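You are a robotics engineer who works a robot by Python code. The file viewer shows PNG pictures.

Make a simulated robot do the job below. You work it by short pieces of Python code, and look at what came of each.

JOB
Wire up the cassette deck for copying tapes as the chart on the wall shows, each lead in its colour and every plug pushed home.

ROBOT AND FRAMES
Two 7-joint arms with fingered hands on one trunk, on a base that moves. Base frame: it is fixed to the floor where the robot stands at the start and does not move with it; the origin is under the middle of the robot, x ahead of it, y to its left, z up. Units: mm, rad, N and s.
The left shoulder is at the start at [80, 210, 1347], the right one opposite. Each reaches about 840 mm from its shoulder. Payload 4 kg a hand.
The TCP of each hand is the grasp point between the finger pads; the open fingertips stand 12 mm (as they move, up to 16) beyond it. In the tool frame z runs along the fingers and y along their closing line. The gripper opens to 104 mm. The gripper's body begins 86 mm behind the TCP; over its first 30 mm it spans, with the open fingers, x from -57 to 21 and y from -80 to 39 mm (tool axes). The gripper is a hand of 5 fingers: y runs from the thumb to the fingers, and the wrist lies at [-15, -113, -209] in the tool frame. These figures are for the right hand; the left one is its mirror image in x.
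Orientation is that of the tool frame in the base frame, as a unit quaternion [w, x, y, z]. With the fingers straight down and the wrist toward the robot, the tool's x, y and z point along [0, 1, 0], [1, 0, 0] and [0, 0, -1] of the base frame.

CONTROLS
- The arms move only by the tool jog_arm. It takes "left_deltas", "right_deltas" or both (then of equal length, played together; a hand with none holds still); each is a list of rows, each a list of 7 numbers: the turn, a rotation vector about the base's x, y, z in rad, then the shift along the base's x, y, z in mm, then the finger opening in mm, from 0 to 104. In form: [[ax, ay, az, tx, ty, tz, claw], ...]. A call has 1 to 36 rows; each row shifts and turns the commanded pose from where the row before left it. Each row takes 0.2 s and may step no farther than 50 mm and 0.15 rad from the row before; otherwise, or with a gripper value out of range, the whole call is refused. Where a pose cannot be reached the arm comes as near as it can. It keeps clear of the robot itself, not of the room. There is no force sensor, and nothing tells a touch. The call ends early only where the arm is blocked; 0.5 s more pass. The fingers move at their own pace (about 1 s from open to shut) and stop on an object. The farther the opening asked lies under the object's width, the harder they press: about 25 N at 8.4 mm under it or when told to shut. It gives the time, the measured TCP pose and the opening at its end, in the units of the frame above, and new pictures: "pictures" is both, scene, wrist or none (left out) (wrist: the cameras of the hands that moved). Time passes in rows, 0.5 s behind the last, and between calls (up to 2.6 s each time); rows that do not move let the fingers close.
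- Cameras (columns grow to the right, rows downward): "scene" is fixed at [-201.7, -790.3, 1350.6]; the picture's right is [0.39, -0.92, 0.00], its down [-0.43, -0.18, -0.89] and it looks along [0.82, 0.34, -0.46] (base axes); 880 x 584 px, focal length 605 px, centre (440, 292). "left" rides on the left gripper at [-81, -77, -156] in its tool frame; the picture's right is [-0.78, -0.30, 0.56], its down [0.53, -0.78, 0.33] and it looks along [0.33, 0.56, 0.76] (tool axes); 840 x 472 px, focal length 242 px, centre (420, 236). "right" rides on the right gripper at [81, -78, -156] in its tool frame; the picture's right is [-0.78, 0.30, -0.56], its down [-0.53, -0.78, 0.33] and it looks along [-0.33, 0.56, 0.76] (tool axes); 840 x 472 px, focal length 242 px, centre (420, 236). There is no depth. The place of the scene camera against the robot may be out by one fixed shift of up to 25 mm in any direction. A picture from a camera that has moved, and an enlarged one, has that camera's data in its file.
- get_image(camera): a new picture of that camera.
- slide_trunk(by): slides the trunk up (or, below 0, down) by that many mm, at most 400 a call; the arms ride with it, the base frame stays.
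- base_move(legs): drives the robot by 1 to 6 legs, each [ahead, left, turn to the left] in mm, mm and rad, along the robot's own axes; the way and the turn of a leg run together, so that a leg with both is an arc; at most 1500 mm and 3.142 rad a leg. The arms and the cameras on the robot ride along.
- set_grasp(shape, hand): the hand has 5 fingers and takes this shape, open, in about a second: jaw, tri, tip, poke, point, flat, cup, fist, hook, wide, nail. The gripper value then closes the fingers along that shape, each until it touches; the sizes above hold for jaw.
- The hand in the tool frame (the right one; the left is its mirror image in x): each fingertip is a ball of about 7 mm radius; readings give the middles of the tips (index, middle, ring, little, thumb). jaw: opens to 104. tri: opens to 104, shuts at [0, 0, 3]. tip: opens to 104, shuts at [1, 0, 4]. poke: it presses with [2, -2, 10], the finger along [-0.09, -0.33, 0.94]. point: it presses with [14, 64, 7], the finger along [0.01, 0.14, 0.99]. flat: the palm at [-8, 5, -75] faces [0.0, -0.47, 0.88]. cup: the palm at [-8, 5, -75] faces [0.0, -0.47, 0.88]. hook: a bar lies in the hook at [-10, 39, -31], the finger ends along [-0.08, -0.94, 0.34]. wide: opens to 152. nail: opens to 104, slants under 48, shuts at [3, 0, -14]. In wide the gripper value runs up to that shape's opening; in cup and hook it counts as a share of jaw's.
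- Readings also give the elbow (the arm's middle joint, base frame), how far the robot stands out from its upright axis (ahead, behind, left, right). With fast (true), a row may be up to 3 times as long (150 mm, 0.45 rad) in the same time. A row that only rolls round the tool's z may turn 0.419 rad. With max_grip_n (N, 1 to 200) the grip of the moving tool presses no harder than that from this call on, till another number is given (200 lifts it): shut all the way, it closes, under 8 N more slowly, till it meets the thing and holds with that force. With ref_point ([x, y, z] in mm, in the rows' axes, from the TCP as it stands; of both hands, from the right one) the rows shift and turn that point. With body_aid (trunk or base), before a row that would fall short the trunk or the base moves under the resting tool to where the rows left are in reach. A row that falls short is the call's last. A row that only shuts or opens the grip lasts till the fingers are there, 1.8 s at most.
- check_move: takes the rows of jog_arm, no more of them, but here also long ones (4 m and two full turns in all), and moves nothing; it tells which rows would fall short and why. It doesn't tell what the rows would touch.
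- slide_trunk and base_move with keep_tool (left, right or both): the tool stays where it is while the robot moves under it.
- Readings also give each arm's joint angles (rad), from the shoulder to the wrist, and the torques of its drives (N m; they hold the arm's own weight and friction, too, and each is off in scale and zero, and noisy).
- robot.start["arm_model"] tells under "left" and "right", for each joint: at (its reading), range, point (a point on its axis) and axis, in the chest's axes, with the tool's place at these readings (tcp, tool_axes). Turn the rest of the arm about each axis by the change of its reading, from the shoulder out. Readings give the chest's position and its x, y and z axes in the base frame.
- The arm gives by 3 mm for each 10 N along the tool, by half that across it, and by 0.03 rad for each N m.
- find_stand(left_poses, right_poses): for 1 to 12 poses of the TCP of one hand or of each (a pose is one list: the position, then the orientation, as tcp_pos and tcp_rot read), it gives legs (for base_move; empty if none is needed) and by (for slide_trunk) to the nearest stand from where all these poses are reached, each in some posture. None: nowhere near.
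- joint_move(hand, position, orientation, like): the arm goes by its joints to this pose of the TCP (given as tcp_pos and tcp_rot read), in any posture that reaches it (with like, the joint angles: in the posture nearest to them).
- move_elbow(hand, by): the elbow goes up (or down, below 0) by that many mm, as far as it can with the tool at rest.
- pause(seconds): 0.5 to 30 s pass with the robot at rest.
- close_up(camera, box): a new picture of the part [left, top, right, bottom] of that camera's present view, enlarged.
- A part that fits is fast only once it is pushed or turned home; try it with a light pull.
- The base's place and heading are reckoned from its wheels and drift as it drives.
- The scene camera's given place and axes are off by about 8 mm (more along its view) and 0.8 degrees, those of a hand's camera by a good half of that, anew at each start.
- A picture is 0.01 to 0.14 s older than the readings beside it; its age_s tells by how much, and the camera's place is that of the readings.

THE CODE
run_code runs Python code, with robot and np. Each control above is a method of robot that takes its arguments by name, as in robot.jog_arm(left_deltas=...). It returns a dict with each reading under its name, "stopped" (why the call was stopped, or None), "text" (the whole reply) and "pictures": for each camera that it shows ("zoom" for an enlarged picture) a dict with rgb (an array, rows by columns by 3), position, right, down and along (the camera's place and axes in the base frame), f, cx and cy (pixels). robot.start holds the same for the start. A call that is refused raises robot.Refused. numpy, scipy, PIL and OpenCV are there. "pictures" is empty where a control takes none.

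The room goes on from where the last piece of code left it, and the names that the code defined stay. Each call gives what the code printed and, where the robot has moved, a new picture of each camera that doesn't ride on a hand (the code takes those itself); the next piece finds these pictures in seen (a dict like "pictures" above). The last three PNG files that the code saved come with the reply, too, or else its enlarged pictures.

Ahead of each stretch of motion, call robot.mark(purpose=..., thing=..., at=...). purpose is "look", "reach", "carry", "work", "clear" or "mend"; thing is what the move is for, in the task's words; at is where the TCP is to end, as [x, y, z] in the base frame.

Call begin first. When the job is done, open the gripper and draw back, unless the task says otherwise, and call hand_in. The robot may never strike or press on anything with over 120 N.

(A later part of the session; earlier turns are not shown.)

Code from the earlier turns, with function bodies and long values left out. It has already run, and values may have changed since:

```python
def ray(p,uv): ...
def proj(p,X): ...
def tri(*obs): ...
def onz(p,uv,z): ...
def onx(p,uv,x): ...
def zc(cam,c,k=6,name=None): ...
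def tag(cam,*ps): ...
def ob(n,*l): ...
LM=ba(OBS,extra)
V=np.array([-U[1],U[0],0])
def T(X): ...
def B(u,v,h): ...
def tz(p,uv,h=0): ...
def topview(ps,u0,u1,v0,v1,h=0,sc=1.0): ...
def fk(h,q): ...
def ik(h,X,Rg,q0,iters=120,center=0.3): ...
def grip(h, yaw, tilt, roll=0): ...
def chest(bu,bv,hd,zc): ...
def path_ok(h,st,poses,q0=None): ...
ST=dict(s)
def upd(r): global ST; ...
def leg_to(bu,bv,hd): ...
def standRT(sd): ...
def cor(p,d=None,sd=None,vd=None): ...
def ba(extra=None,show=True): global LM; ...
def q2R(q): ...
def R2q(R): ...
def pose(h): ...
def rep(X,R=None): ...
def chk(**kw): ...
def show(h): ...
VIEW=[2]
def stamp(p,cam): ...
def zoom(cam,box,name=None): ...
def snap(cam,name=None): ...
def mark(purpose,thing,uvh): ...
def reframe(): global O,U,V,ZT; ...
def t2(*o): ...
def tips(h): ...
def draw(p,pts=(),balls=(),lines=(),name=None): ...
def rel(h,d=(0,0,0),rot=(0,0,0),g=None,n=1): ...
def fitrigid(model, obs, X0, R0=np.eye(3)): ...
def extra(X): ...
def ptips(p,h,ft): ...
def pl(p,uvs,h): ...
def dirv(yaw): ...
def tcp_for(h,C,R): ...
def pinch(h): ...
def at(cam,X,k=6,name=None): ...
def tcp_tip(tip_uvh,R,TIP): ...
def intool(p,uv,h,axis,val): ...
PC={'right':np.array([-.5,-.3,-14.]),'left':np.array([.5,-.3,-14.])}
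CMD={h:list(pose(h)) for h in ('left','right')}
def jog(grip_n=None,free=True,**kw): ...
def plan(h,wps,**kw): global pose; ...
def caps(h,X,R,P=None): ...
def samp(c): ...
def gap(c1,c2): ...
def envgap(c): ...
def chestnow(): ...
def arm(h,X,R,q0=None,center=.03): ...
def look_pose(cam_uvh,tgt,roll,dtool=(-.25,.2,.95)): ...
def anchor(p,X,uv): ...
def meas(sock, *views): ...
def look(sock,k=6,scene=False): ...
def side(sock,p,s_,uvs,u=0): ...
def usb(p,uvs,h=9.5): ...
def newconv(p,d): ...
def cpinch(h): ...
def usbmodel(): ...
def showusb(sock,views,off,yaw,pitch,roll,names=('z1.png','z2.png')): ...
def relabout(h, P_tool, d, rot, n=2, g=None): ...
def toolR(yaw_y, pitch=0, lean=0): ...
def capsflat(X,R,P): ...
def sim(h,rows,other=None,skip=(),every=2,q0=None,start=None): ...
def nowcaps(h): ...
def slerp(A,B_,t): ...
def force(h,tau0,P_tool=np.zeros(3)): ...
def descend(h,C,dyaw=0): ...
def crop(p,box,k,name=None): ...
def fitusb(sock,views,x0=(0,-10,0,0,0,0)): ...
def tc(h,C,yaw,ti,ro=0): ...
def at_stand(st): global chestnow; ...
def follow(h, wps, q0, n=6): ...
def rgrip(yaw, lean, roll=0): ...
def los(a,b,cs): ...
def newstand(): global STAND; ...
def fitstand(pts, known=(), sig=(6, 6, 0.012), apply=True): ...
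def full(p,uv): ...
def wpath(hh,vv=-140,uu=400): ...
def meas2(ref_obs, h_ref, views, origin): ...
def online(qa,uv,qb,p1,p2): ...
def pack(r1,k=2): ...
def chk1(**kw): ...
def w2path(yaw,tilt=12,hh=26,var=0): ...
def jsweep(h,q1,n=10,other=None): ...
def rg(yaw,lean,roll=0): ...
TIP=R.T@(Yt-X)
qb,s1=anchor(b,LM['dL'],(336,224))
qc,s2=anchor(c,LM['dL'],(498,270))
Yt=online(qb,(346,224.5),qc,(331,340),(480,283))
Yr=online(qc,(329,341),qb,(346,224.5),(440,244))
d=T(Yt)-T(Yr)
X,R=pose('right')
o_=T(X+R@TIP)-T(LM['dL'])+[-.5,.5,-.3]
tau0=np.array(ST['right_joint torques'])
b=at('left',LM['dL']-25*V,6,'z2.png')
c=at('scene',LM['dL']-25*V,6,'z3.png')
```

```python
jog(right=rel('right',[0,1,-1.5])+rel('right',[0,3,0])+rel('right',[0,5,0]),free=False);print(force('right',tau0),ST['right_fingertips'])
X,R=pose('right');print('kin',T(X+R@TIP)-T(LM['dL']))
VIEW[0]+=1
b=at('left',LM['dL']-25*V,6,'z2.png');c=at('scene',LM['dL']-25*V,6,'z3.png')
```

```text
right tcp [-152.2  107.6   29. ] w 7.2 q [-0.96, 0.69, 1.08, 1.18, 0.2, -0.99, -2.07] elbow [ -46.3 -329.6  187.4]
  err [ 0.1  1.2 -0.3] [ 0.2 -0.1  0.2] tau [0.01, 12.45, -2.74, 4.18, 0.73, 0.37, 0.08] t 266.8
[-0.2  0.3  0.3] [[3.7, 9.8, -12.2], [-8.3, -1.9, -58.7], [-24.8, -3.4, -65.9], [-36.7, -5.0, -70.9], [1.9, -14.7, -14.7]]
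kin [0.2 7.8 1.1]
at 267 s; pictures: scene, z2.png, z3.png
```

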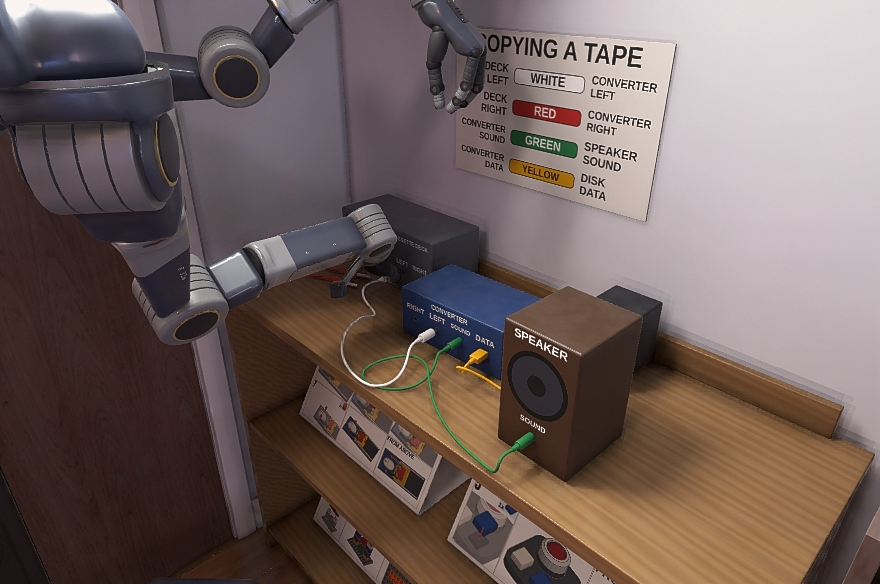

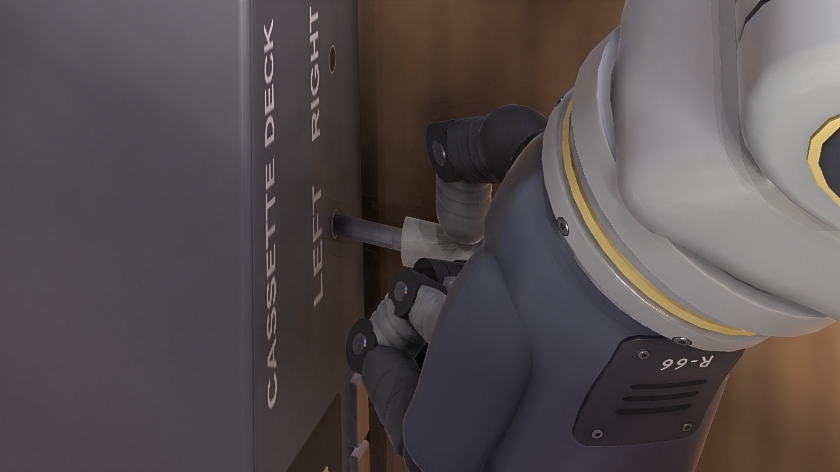

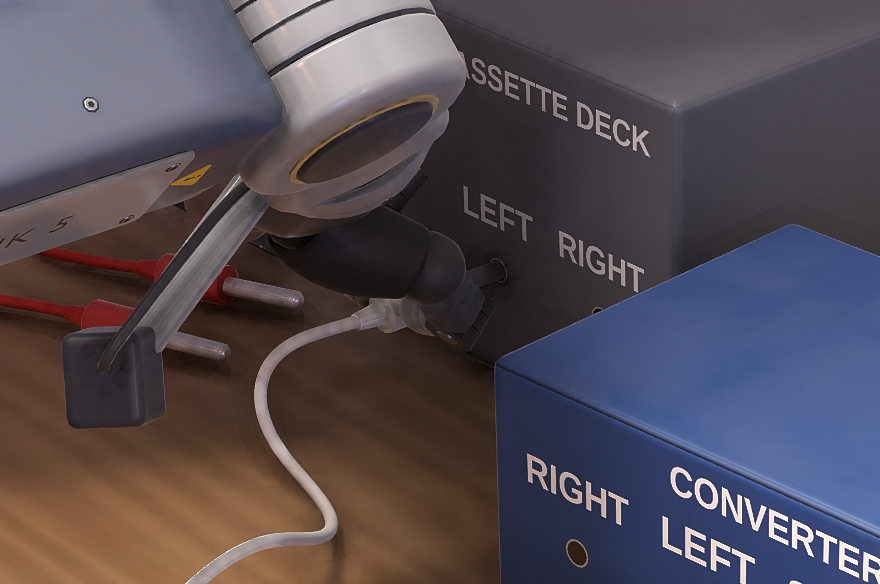

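```python
jog(right=rel('right',[0,8,-.4],n=2),free=False);print(force('right',tau0))
jog(right=rel('right',g=21),grip_n=25,free=False)
jog(right=rel('right',[0,-17,0],n=2),free=False);VIEW[0]+=1
a=at('right',B(*pinch('right')),6,'z1.png');b=at('left',LM['dL']-25*V,6,'z2.png');c=at('scene',LM['dL']-25*V,6,'z3.png');print(pinch('right'))
```

```text
right tcp [-151.5  113.9   28.8] w 8.3 q [-0.93, 0.71, 1.06, 1.15, 0.19, -0.98, -2.08] elbow [ -46.8 -321.8  187.8]
  err [ 0.8 -0.5 -0.1] [ 0.2 -0.1  0.2] tau [0.51, 13.1, -2.57, 4.57, 0.81, 0.92, -0.03] t 267.8
[-0.6  3.3 -0. ]
right tcp [-151.1  114.6   30.1] w 21.2 q [-0.93, 0.71, 1.06, 1.15, 0.19, -0.98, -2.08] elbow [ -48.4 -325.2  187.2]
  err [1.2 0.2 1.2] [ 0.2 -0.1 -0. ] tau [-0.33, 12.06, -2.54, 4.14, 0.81, 0.37, 0.06] t 269.3
right tcp [-149.5   96.5   29. ] w 21.3 q [-1.0, 0.66, 1.08, 1.22, 0.21, -0.99, -2.05] elbow [ -39.3 -339.3  180.4]
  err [ 2.8 -0.9  0.1] [ 0.2 -0.   0. ] tau [-0.14, 11.48, -2.45, 4.18, 0.78, 0.33, 0.08] t 270.2
[-149.2   87.6   39.7]
at 270 s; pictures: scene, z1.png, z2.png, z3.png
```

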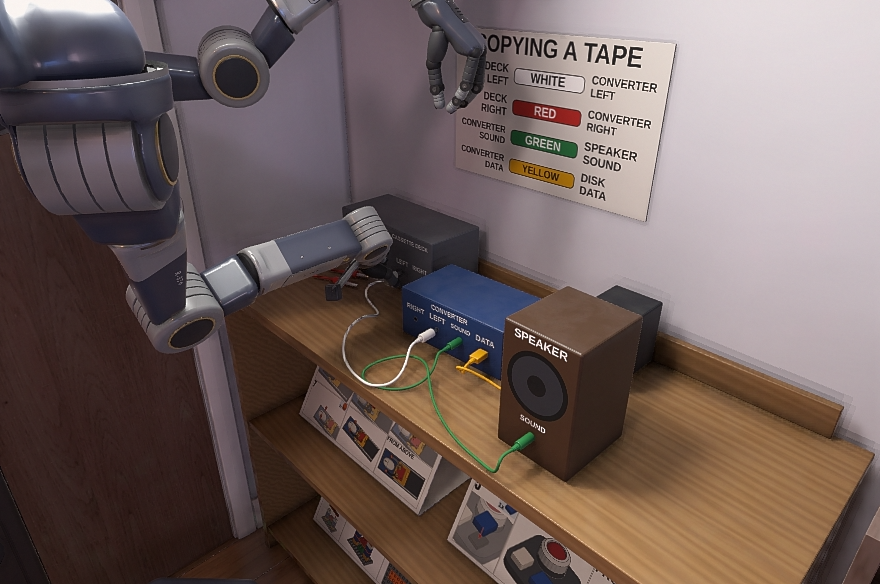

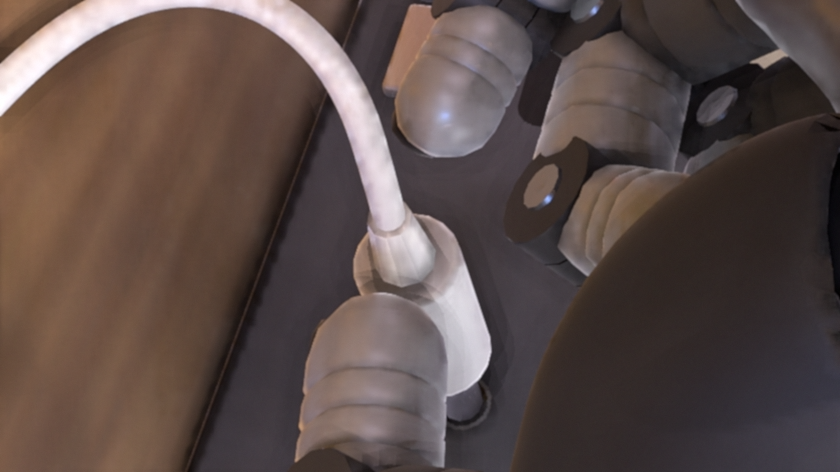

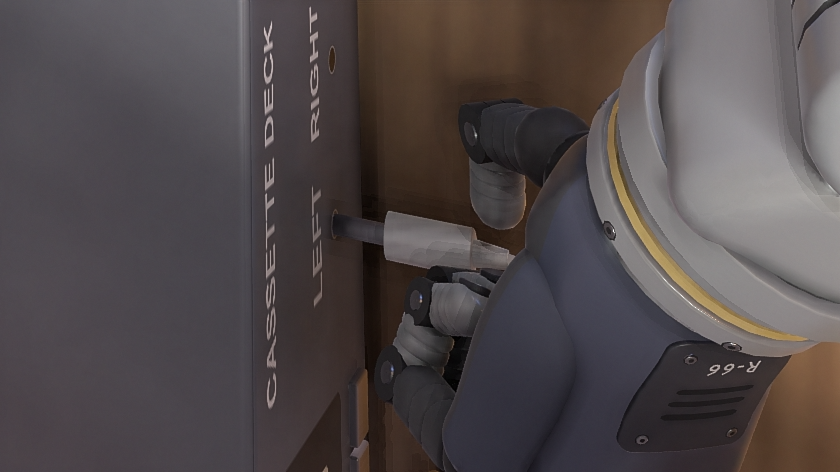

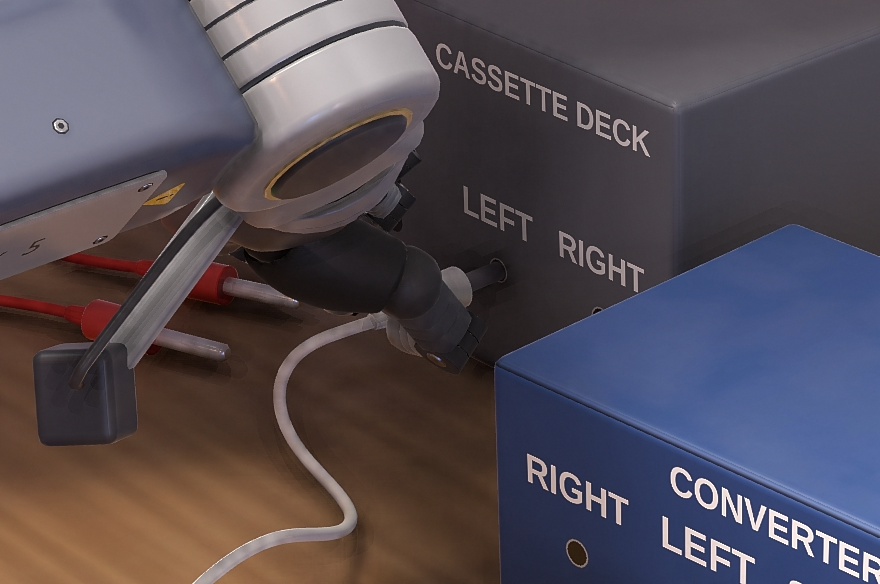

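```python
jog(right=rel('right',[-1.5,-1.5,0],g=0)+rel('right',g=0),grip_n=22,free=False)
tau0=np.array(ST['right_joint torques'])
jog(right=rel('right',[0,20,0],n=4),free=False);VIEW[0]+=1
print(force('right',tau0),ST['right_fingertips'])
a=at('right',B(*pinch('right')),6,'z1.png');b=at('left',LM['dL']-25*V,6,'z2.png');c=at('scene',LM['dL']-25*V,6,'z3.png')
```

```text
right tcp [-154.5   95.2   28.5] w 3.9 q [-1.0, 0.65, 1.08, 1.23, 0.21, -0.99, -2.04] elbow [ -43.7 -339.1  179.6]
  err [-0.7 -0.7 -0.4] [ 0.2 -0.1 -0. ] tau [-0.68, 11.52, -2.53, 4.41, 0.87, 0.33, 0.06] t 271.1
right tcp [-150.8  105.9   34. ] w 1.5 q [-0.94, 0.7, 1.05, 1.16, 0.19, -1.0, -2.06] elbow [ -49.1 -326.5  185.6]
  err [  3.  -10.    5.1] [-0.2  0.1  0.6] tau [3.01, 13.8, -2.26, 3.97, 0.63, 3.59, -0.5] t 272.4
[-5.6 23.6 -9.7] [[4.4, 0.9, -17.4], [-8.4, -3.9, -57.0], [-25.0, -5.7, -64.1], [-36.0, -7.8, -68.2], [8.4, -8.2, -17.5]]
at 272 s; pictures: scene, z1.png, z2.png, z3.png
```

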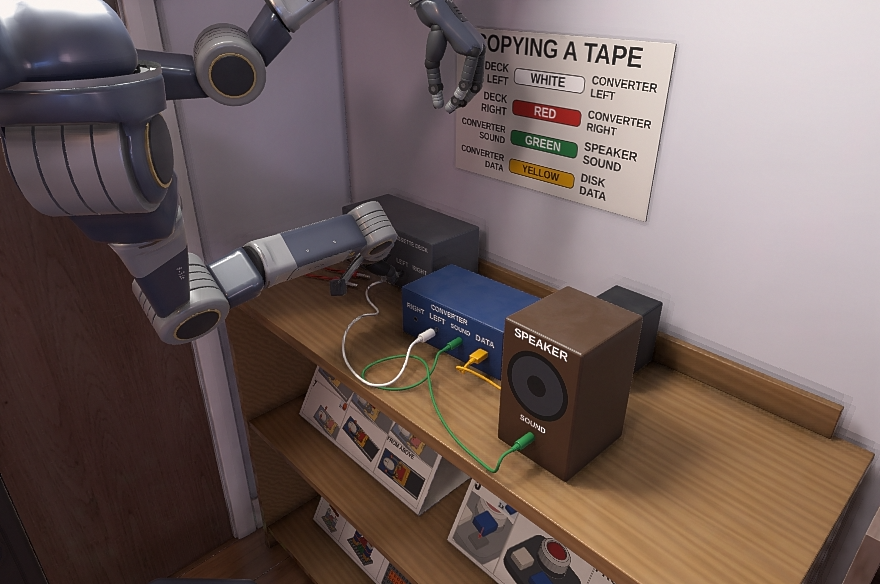

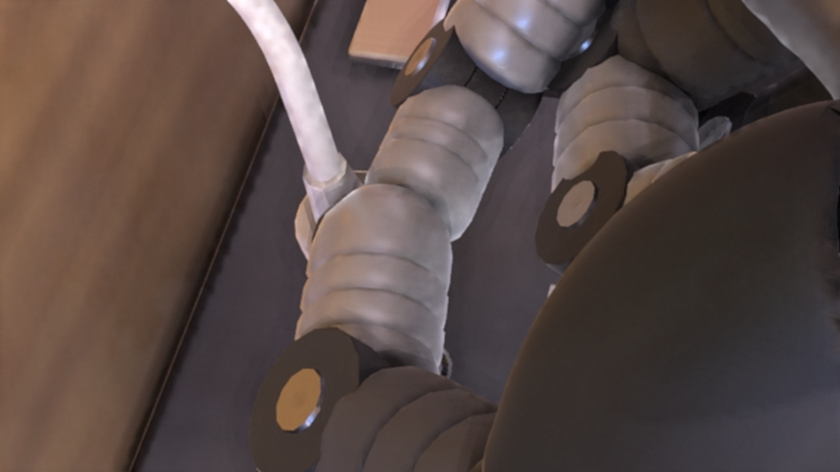

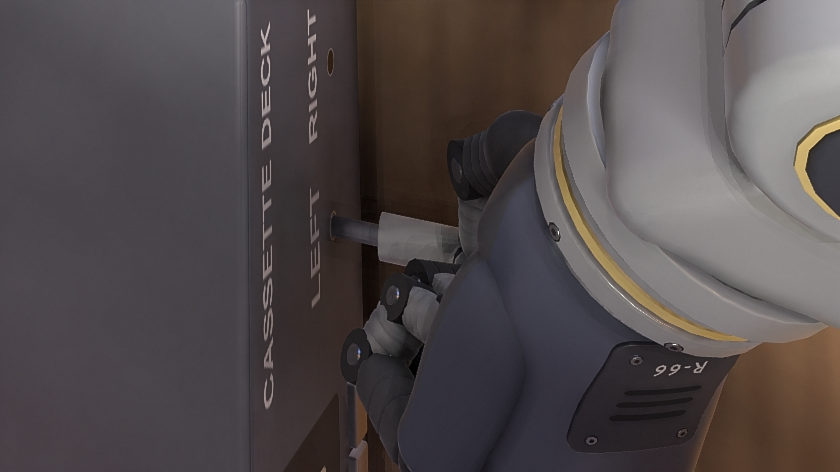

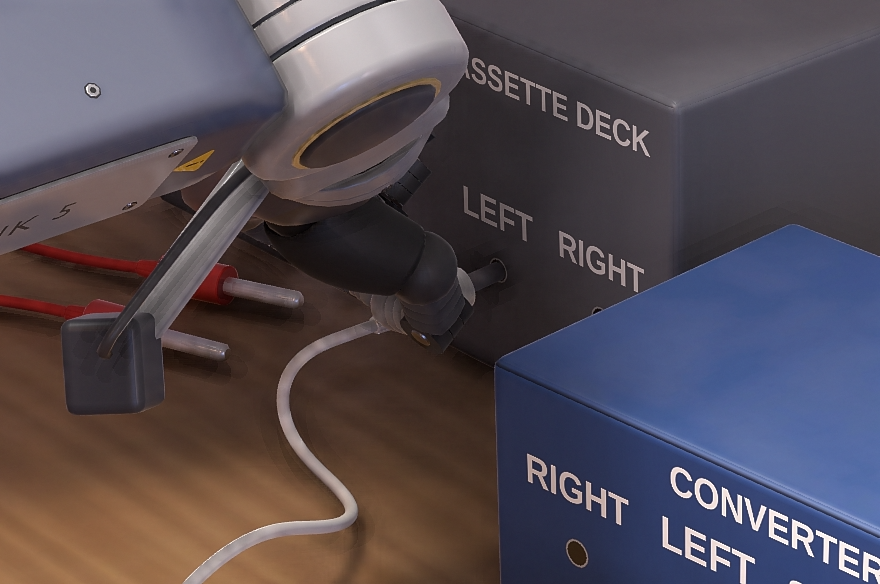

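```python
mark('mend','white lead',(-152,112,30))
jog(right=rel('right',[0,-12,0],n=2,g=0),free=False);print(force('right',tau0))
jog(right=rel('right',g=22),free=False)
Ri=rg(0,52);Cp=np.array([-151.7,104.5,38.5])
r1=plan('right',[(tcp_for('right',Cp,Ri),Ri,None)],n=3);chk1(right=r1+rel('right',[0,16,0]));sim('right',r1)
jog(right=r1,free=False);VIEW[0]+=1
a=at('right',B(*pinch('right')),6,'z1.png');b=at('left',LM['dL']-25*V,6,'z2.png');c=at('scene',LM['dL']-25*V,6,'z3.png');print(pinch('right'),ST['right_fingertips'])
```

```text
right tcp [-151.3  103.6   33.8] w 1.5 q [-0.96, 0.68, 1.05, 1.19, 0.2, -1.0, -2.04] elbow [ -42.4 -332.3  182. ]
  err [ 2.5 -0.3  4.9] [0.3 0.2 0.2] tau [-0.6, 9.06, -1.67, 1.17, 0.21, 0.44, 0.05] t 273.3
[ -3.5   7.  -10.2]
right tcp [-152.6  104.8   29.4] w 23.5 q [-0.96, 0.68, 1.05, 1.18, 0.21, -0.98, -2.05] elbow [ -43.1 -333.   180.5]
  err [1.2 0.9 0.5] [ 0.3 -0.1  0.1] tau [-0.16, 11.6, -2.47, 4.04, 0.81, 0.48, 0.03] t 274.6
every row is in reach
gaps {'table': 16, 'deck': -19, 'conv': 21} other 1000000000 margin 0.77 q [-0.99, 0.6, 1.04, 1.18, 0.38, -0.81, -2.23] elbow [ -28.8 -340.9  168.8]
right tcp [-148.6  115.9   30.8] w 23.5 q [-1.0, 0.6, 1.07, 1.2, 0.37, -0.82, -2.23] elbow [ -28.  -349.   171.1]
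  err [3.4 0.7 1.3] [-0.2 -0.1  0.1] tau [-0.75, 11.35, -2.7, 4.66, 0.84, 0.49, 0.06] t 275.4
[-148.3  105.2   39.8] [[1.6, 18.3, -13.2], [-9.1, -2.8, -48.2], [-25.2, -6.7, -54.4], [-37.3, -8.1, -61.7], [1.8, -19.6, -15.6]]
at 275 s; pictures: scene, z1.png, z2.png, z3.png
```

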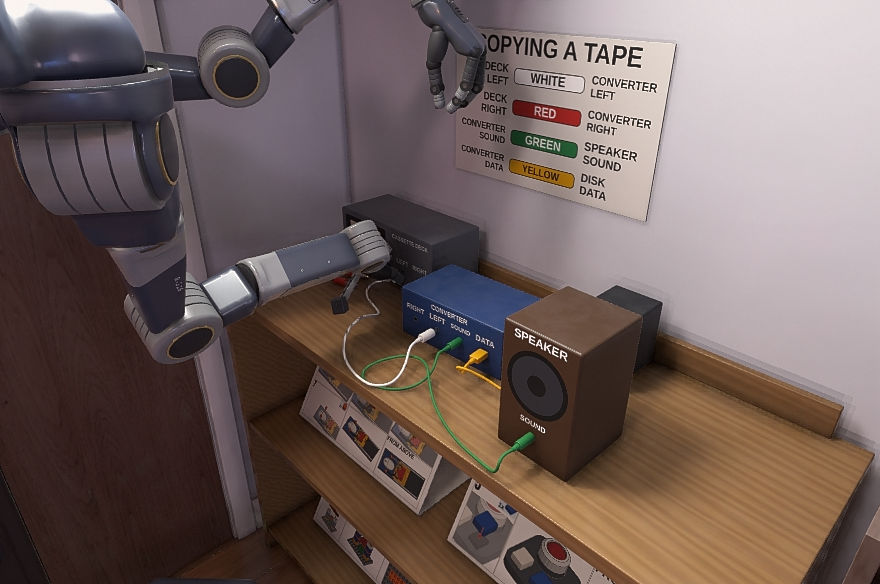

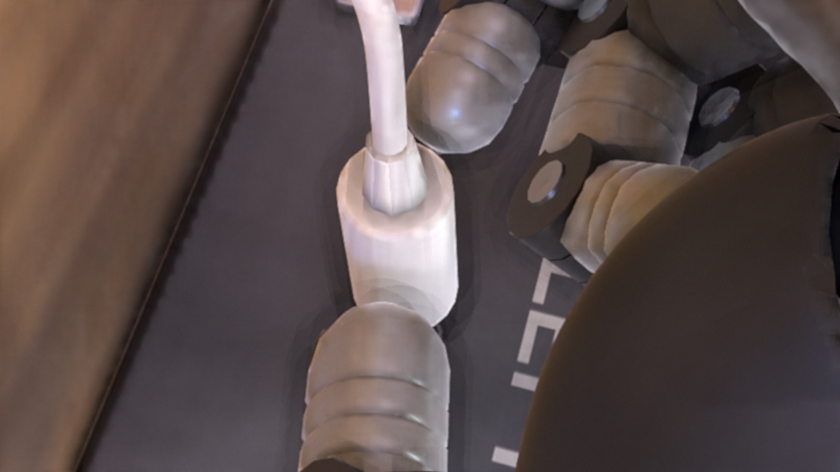

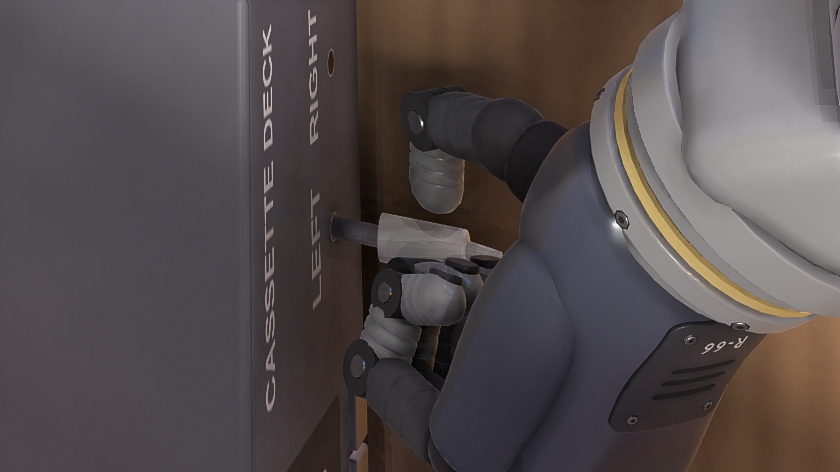

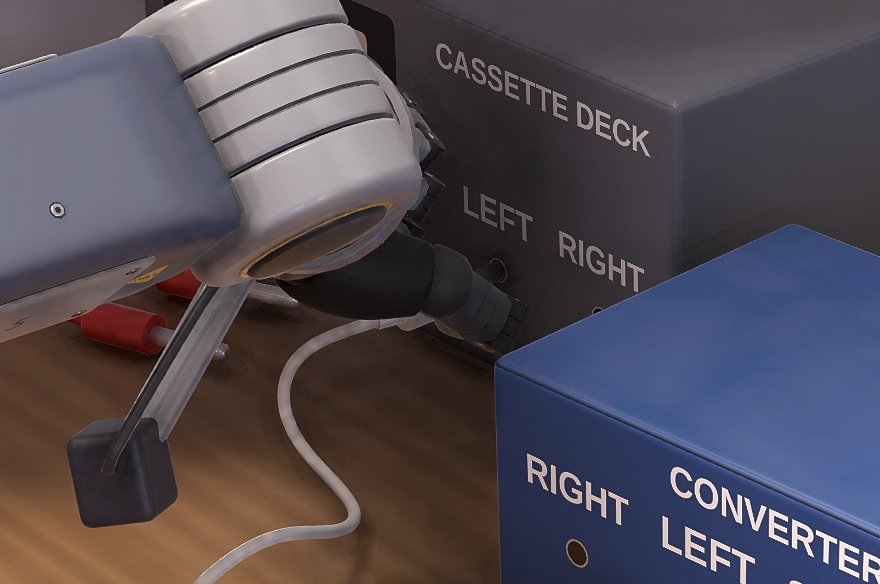

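```python
tau0=np.array(ST['right_joint torques'])
jog(right=rel('right',[-.8,0,0],g=0)+rel('right',g=0),grip_n=10,free=False);print(force('right',tau0),pinch('right'),ST['right_fingertips'])
mark('work','white lead',T(CMD['right'][0])+[0,13,0])
jog(right=rel('right',[0,6,0],n=2),grip_n=25,free=False);VIEW[0]+=1
print(force('right',tau0),pinch('right'),ST['right_fingertips'])
a=at('right',B(*pinch('right')),6,'z1.png');b=at('left',LM['dL']-25*V,6,'z2.png')
```

```text
right tcp [-150.3  115.8   30.5] w 8.3 q [-1.0, 0.6, 1.06, 1.19, 0.37, -0.82, -2.23] elbow [ -28.  -349.   171.1]
  err [2.5 0.6 1. ] [-0.1  0.   0. ] tau [-0.32, 10.98, -2.17, 4.67, 0.68, 0.45, 0.09] t 277.1
[ 1.  -0.6 -0.2] [-150.   105.1   39.5] [[4.2, 11.4, -12.8], [-8.1, -3.4, -54.2], [-24.7, -7.6, -63.0], [-36.5, -8.0, -68.0], [3.1, -14.1, -15.0]]
right tcp [-151.3  120.9   30.7] w 7.8 q [-0.99, 0.61, 1.06, 1.18, 0.36, -0.82, -2.24] elbow [ -34.  -344.8  171.4]
  err [ 1.5 -0.4  1.2] [-0.1 -0.1  0.2] tau [0.79, 11.98, -2.55, 4.45, 0.95, 1.15, -0.08] t 278.0
[-1.4  6.6 -2.4] [-150.9  110.1   39.7] [[3.1, 9.8, -13.0], [-8.0, -2.2, -59.1], [-24.1, -4.1, -64.2], [-36.7, -5.9, -70.0], [3.1, -14.1, -15.0]]
at 278 s; pictures: scene, z1.png, z2.png
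```

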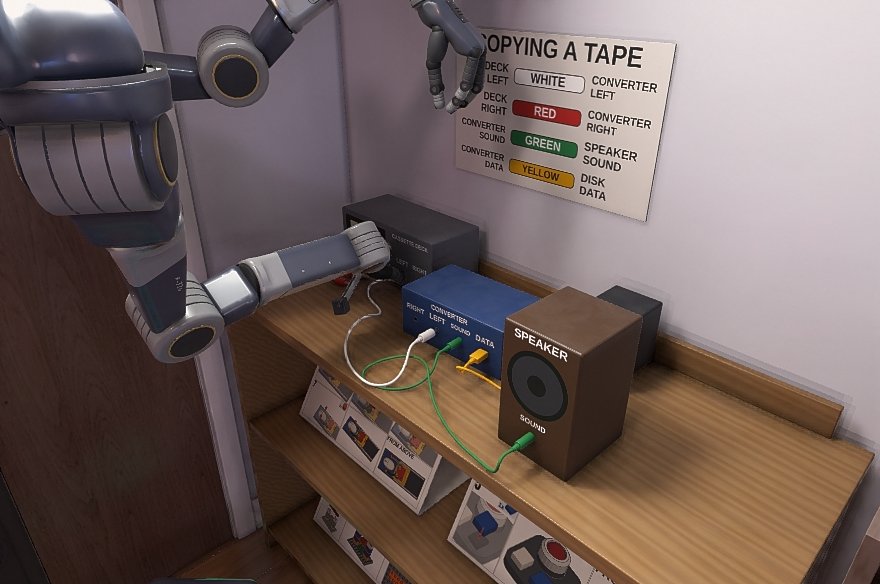

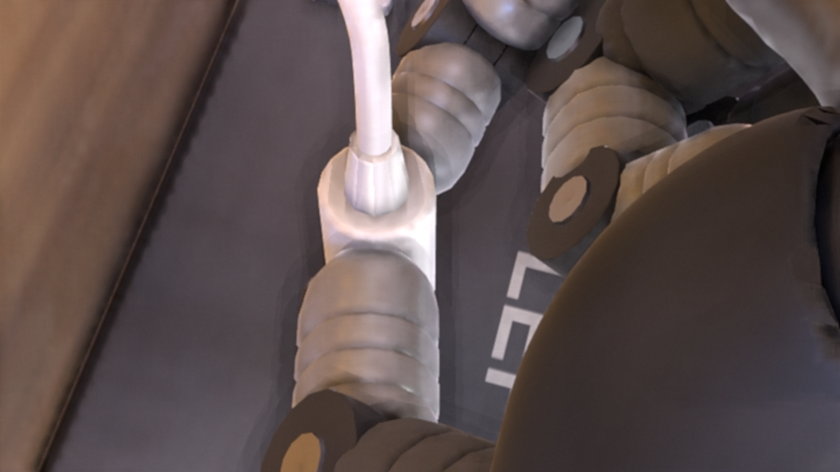

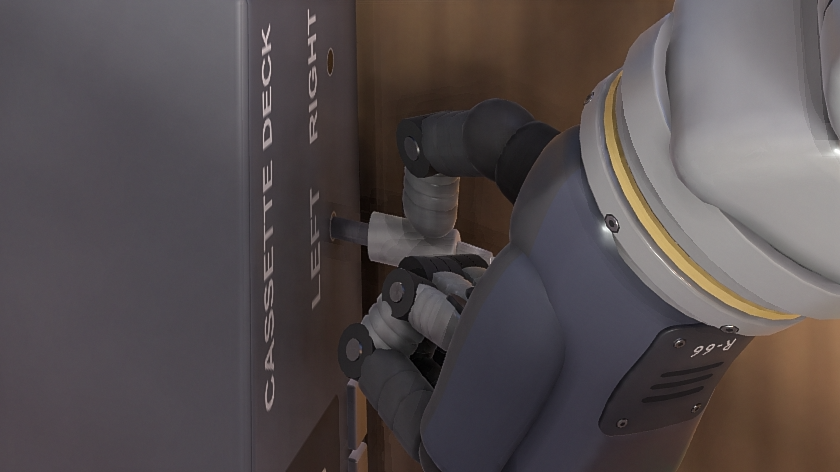

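```python
jog(right=rel('right',[.4,14,.8],n=4),free=False);VIEW[0]+=1
print(force('right',tau0),pinch('right'),ST['right_fingertips'])
a=at('right',B(*pinch('right')),6,'z1.png');b=at('left',LM['dL']-25*V,6,'z2.png')
```

```text
right tcp [-151.5  131.5   31.6] w 8.7 q [-0.93, 0.65, 1.03, 1.11, 0.36, -0.81, -2.26] elbow [ -35.5 -331.1  177. ]
  err [ 0.9 -3.7  1.3] [-0.2 -0.1  0.4] tau [2.23, 13.77, -2.23, 4.73, 0.61, 1.83, -0.19] t 279.3
[-2.3 12.9 -3.9] [-151.2  120.8   40.6] [[4.2, 9.9, -15.6], [-7.6, -2.9, -58.8], [-24.1, -4.1, -64.2], [-36.7, -5.9, -70.0], [4.7, -14.3, -14.6]]
at 279 s; pictures: scene, z1.png, z2.png
```

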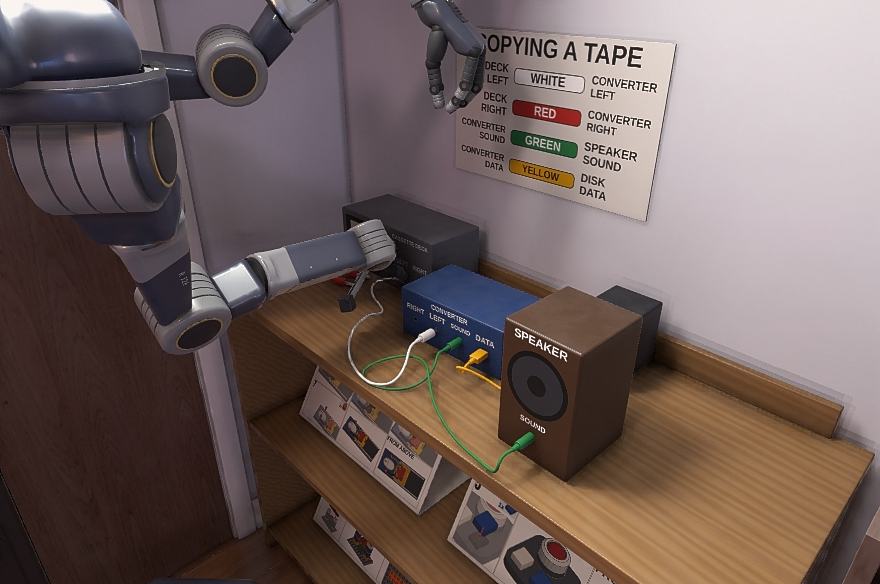

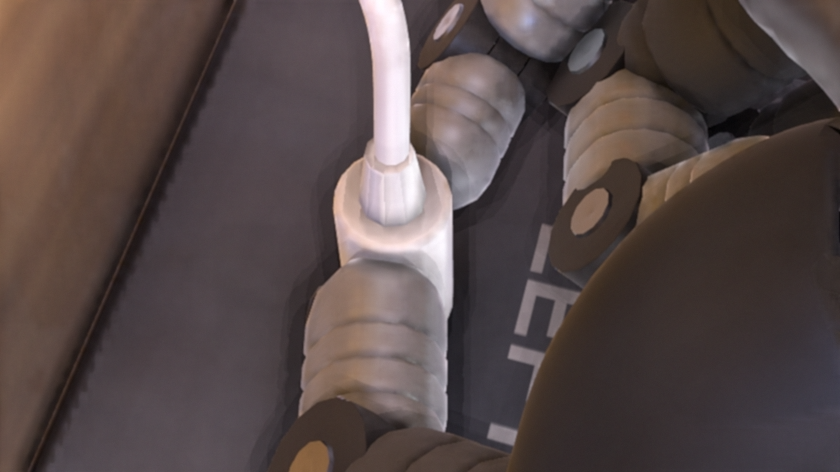

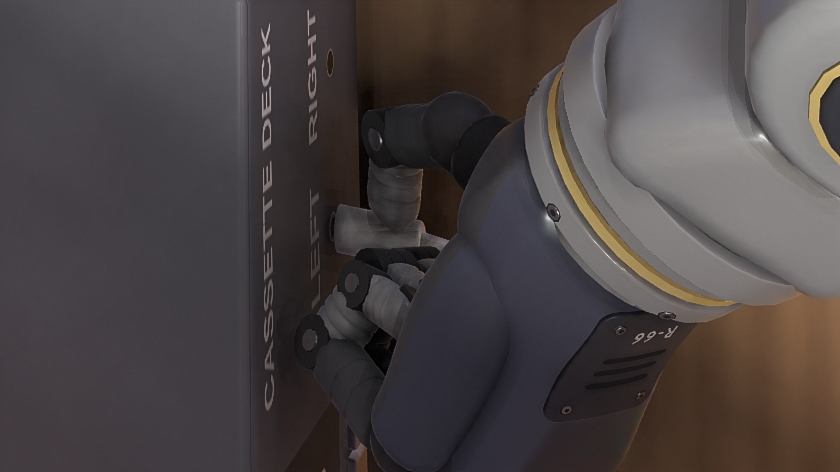

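```python
jog(right=rel('right',[.6,5,.8],n=2),free=False);VIEW[0]+=1
print(force('right',tau0),pinch('right'),ST['right_fingertips'])
a=at('right',B(*pinch('right')),6,'z1.png');b=at('left',LM['dL']-25*V,6,'z2.png');bb=crop(b,(290,170,450,290),6,'z3.png')
```

```text
right tcp [-152.3  134.1   32.4] w 8.6 q [-0.92, 0.66, 1.03, 1.1, 0.36, -0.82, -2.27] elbow [ -36.3 -325.2  179.6]
  err [-0.5 -6.1  1.3] [-0.3 -0.1  0.6] tau [3.55, 15.67, -2.28, 5.88, 0.7, 2.81, -0.34] t 279.8
[-2.7 18.6 -3.4] [-151.9  123.4   41.4] [[4.4, 9.5, -14.1], [-7.6, -2.9, -58.8], [-24.1, -4.1, -64.2], [-36.7, -5.9, -70.0], [4.7, -14.3, -14.6]]
at 280 s; pictures: scene, z1.png, z2.png, z3.png
```

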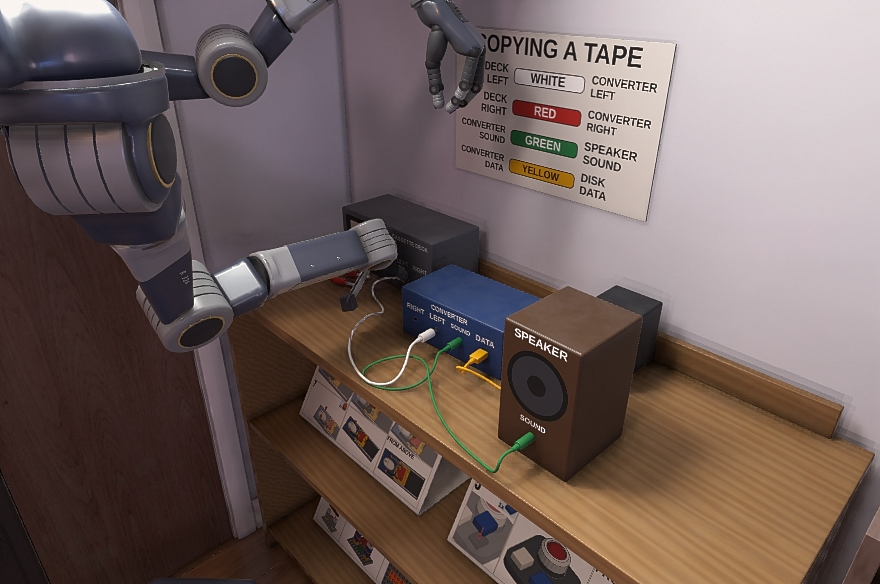

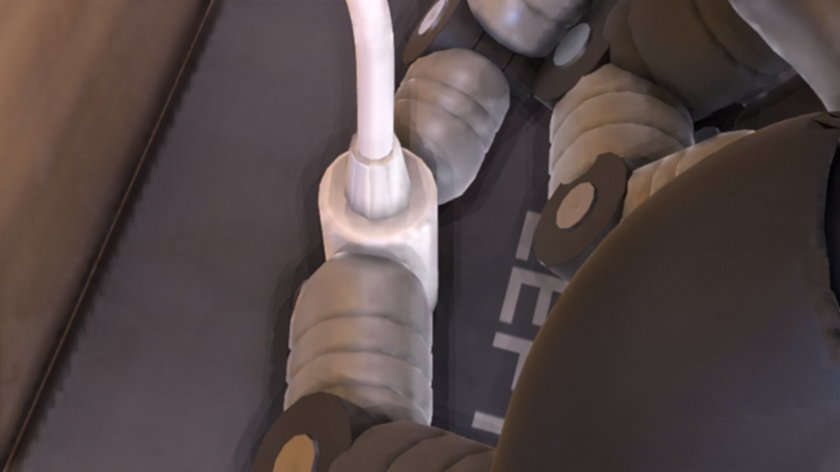

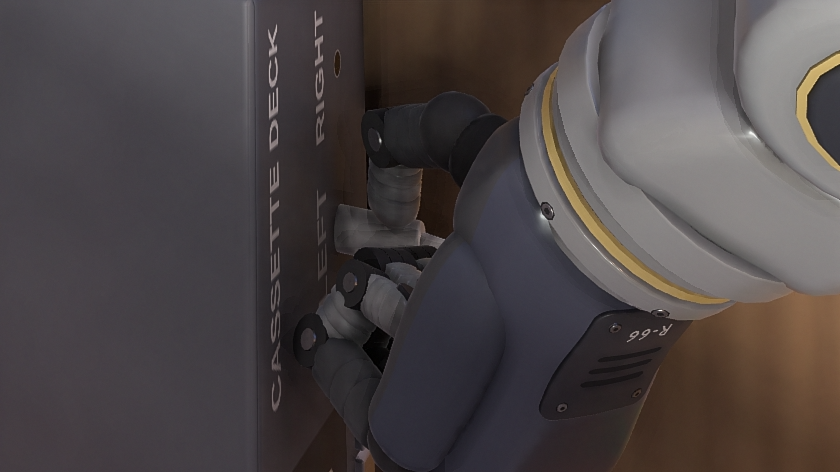

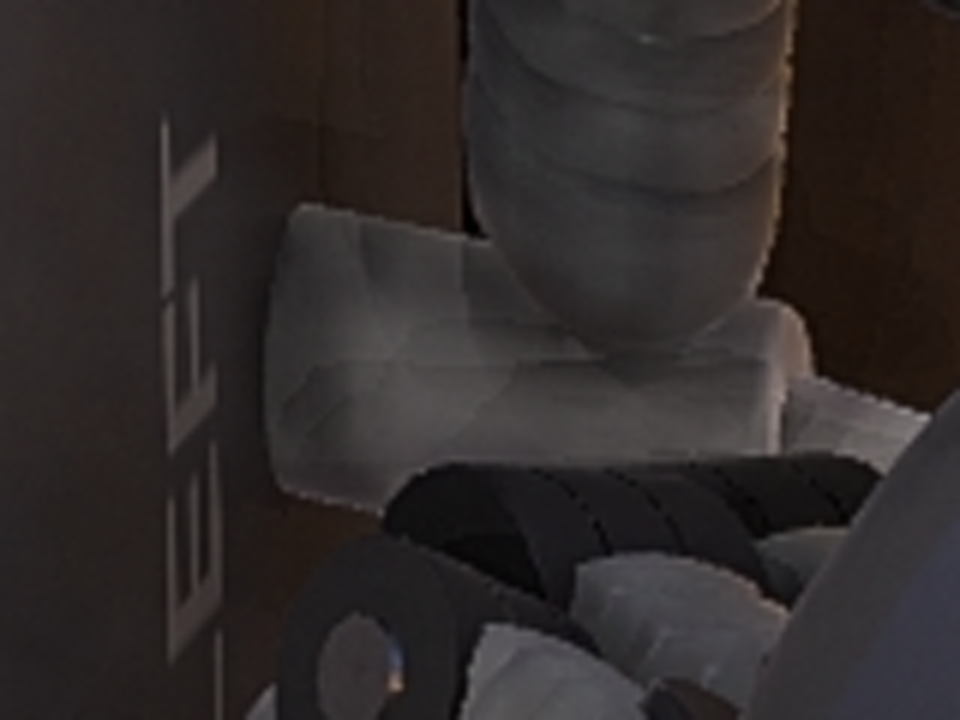

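```python
jog(right=rel('right',[0,-12,-.8],n=3),free=False);VIEW[0]+=1
print(force('right',tau0),pinch('right'),ST['right_fingertips'])
b=at('left',LM['dL']-25*V,6,'z2.png');bb=crop(b,(290,170,450,290),6,'z3.png')
```

```text
right tcp [-150.2  131.    30.6] w 5.8 q [-0.95, 0.65, 1.06, 1.13, 0.36, -0.81, -2.27] elbow [ -37.  -334.3  179. ]
  err [1.6 2.7 0.3] [ 0.1  0.  -0. ] tau [-0.97, 9.79, -1.69, 3.0, 0.2, -0.13, 0.23] t 280.8
[ 0.1 -1.  -3.7] [-149.9  120.2   39.6] [[2.9, 10.7, -13.7], [-7.6, -2.9, -58.8], [-24.1, -4.1, -64.2], [-36.7, -5.9, -70.0], [2.9, -14.0, -14.3]]
at 281 s; pictures: scene, z2.png, z3.png
```

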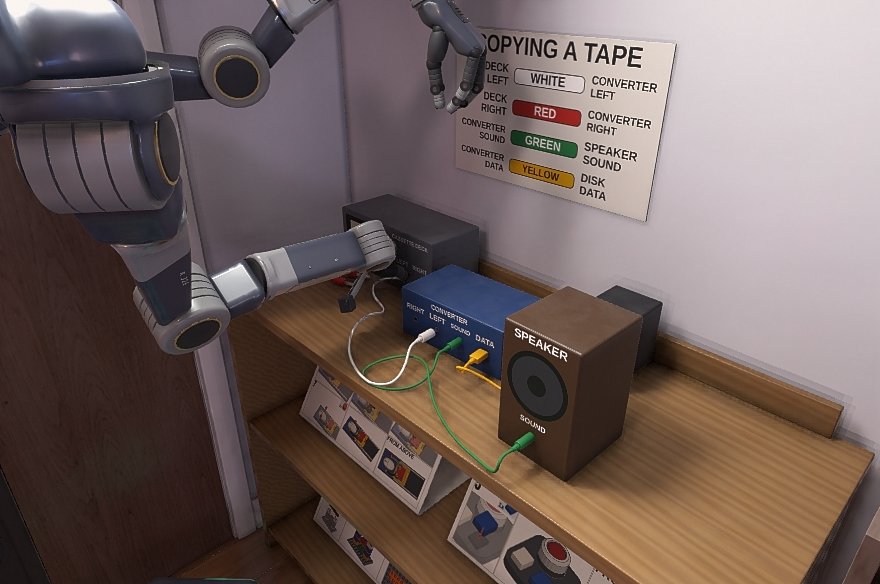

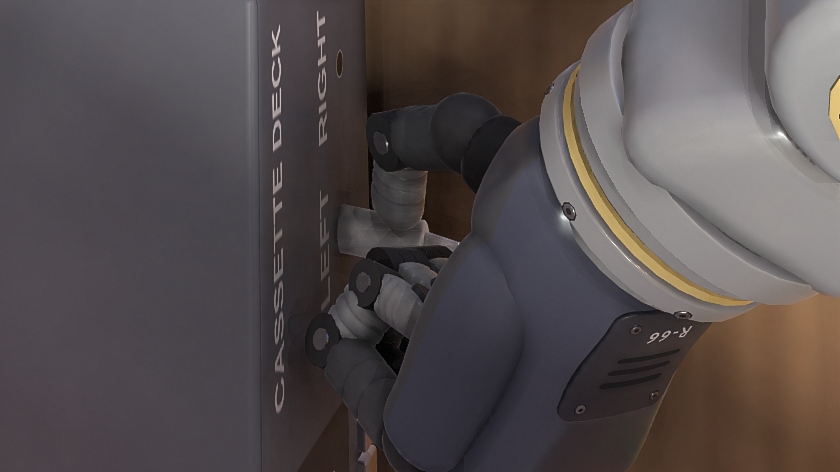

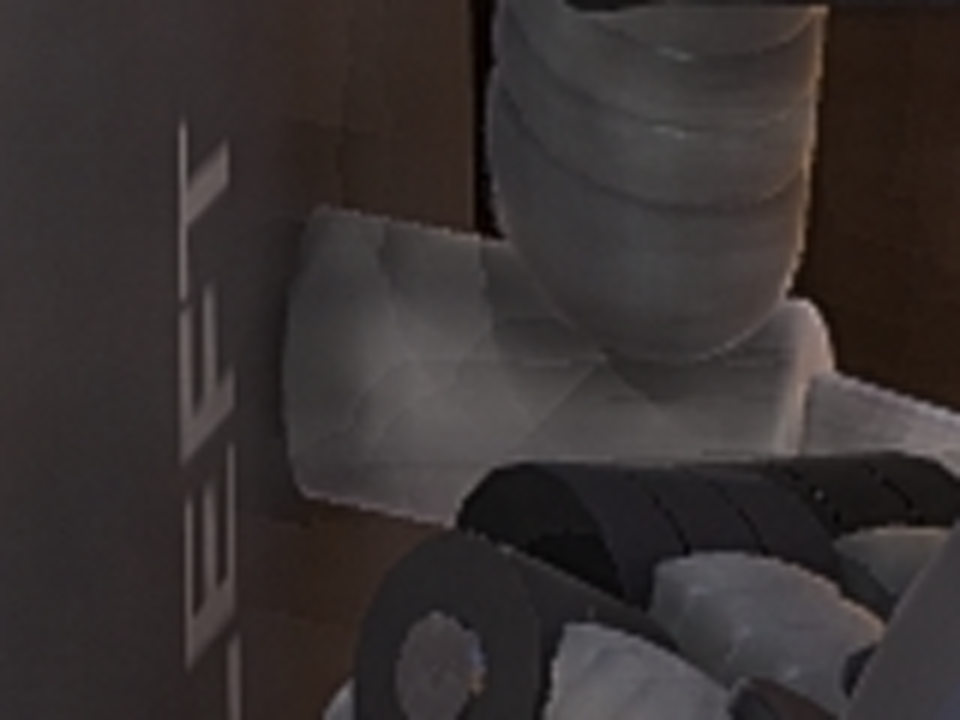

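```python
jog(right=rel('right',[0,-4,0],n=1),free=False);VIEW[0]+=1
print(force('right',tau0),pinch('right'))
b=at('left',LM['dL']-25*V,6,'z2.png');bb=crop(b,(290,170,450,290),6,'z3.png')
```

```text
right tcp [-150.5  129.1   31.8] w 5.1 q [-0.96, 0.64, 1.06, 1.15, 0.36, -0.81, -2.26] elbow [ -36.1 -340.3  175.2]
  err [1.3 4.9 1.5] [ 0.2  0.2 -0.2] tau [-1.94, 8.33, -1.63, 3.15, 0.37, -0.77, 0.31] t 281.3
[ 2.2 -8.  -1.4] [-150.2  118.3   40.7]
at 281 s; pictures: scene, z2.png, z3.png
```

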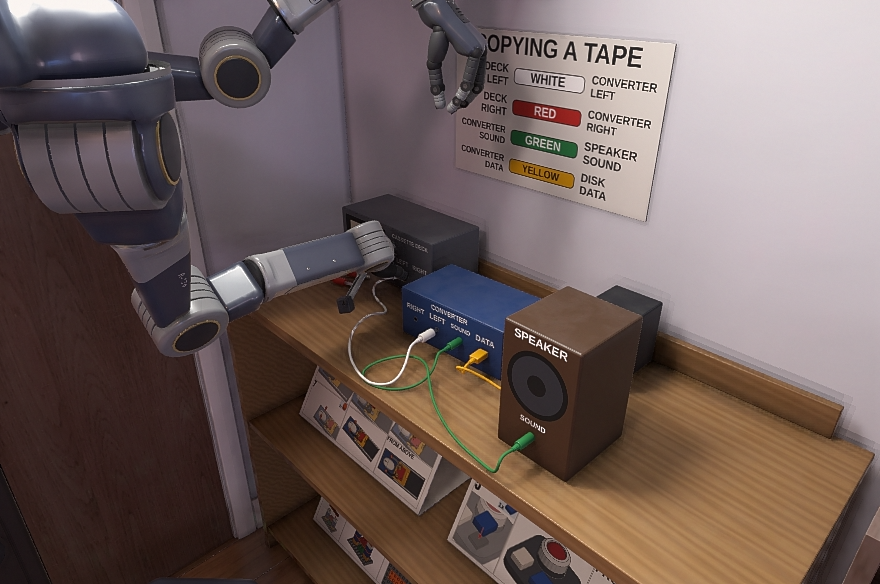

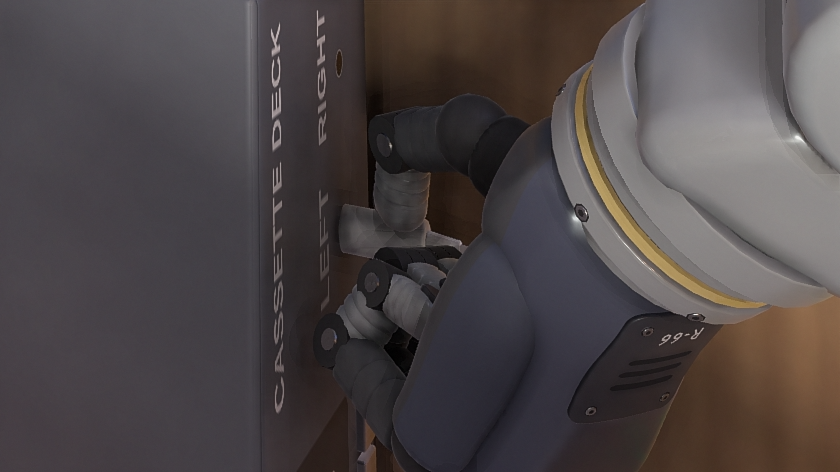

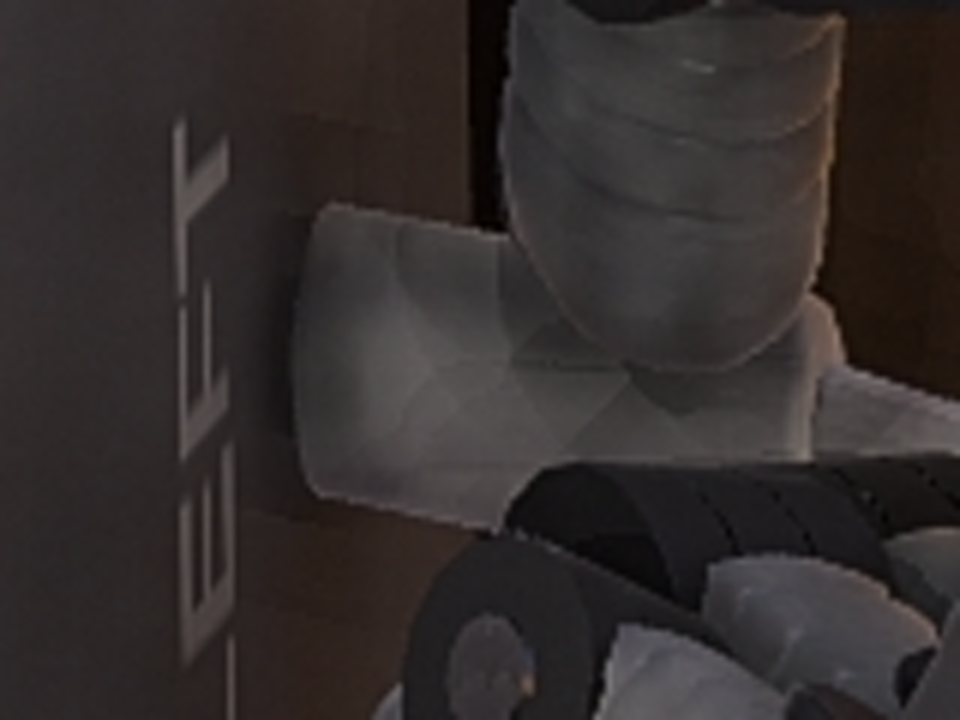

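```python
jog(right=relabout('right',PC['right'],[0,8,-1],(4,0,0),n=2)+rel('right',[0,11,1],n=3),free=False);VIEW[0]+=1
print(force('right',tau0),pinch('right'),ST['right_fingertips'],np.degrees(np.arccos(-pose('right')[1][2,2])))
a=at('right',B(*pinch('right')),6,'z1.png');b=at('left',LM['dL']-25*V,6,'z2.png');bb=crop(b,(290,170,450,290),6,'z3.png')
```

```text
right tcp [-151.1  135.    32.2] w 9.2 q [-0.93, 0.63, 1.03, 1.1, 0.44, -0.74, -2.37] elbow [ -30.9 -331.4  175.4]
  err [ 0.7 -8.8  1.1] [-0.  -0.1  0.3] tau [4.12, 13.3, -1.45, 5.29, 0.49, 2.76, -0.28] t 282.8
[-1.4 19.  -6. ] [-150.7  123.7   40.4] [[4.7, 10.2, -14.5], [-7.6, -2.9, -58.8], [-24.1, -4.1, -64.2], [-36.7, -5.9, -70.0], [5.5, -13.9, -14.7]] 55.97455529535507
at 283 s; pictures: scene, z1.png, z2.png, z3.png
```

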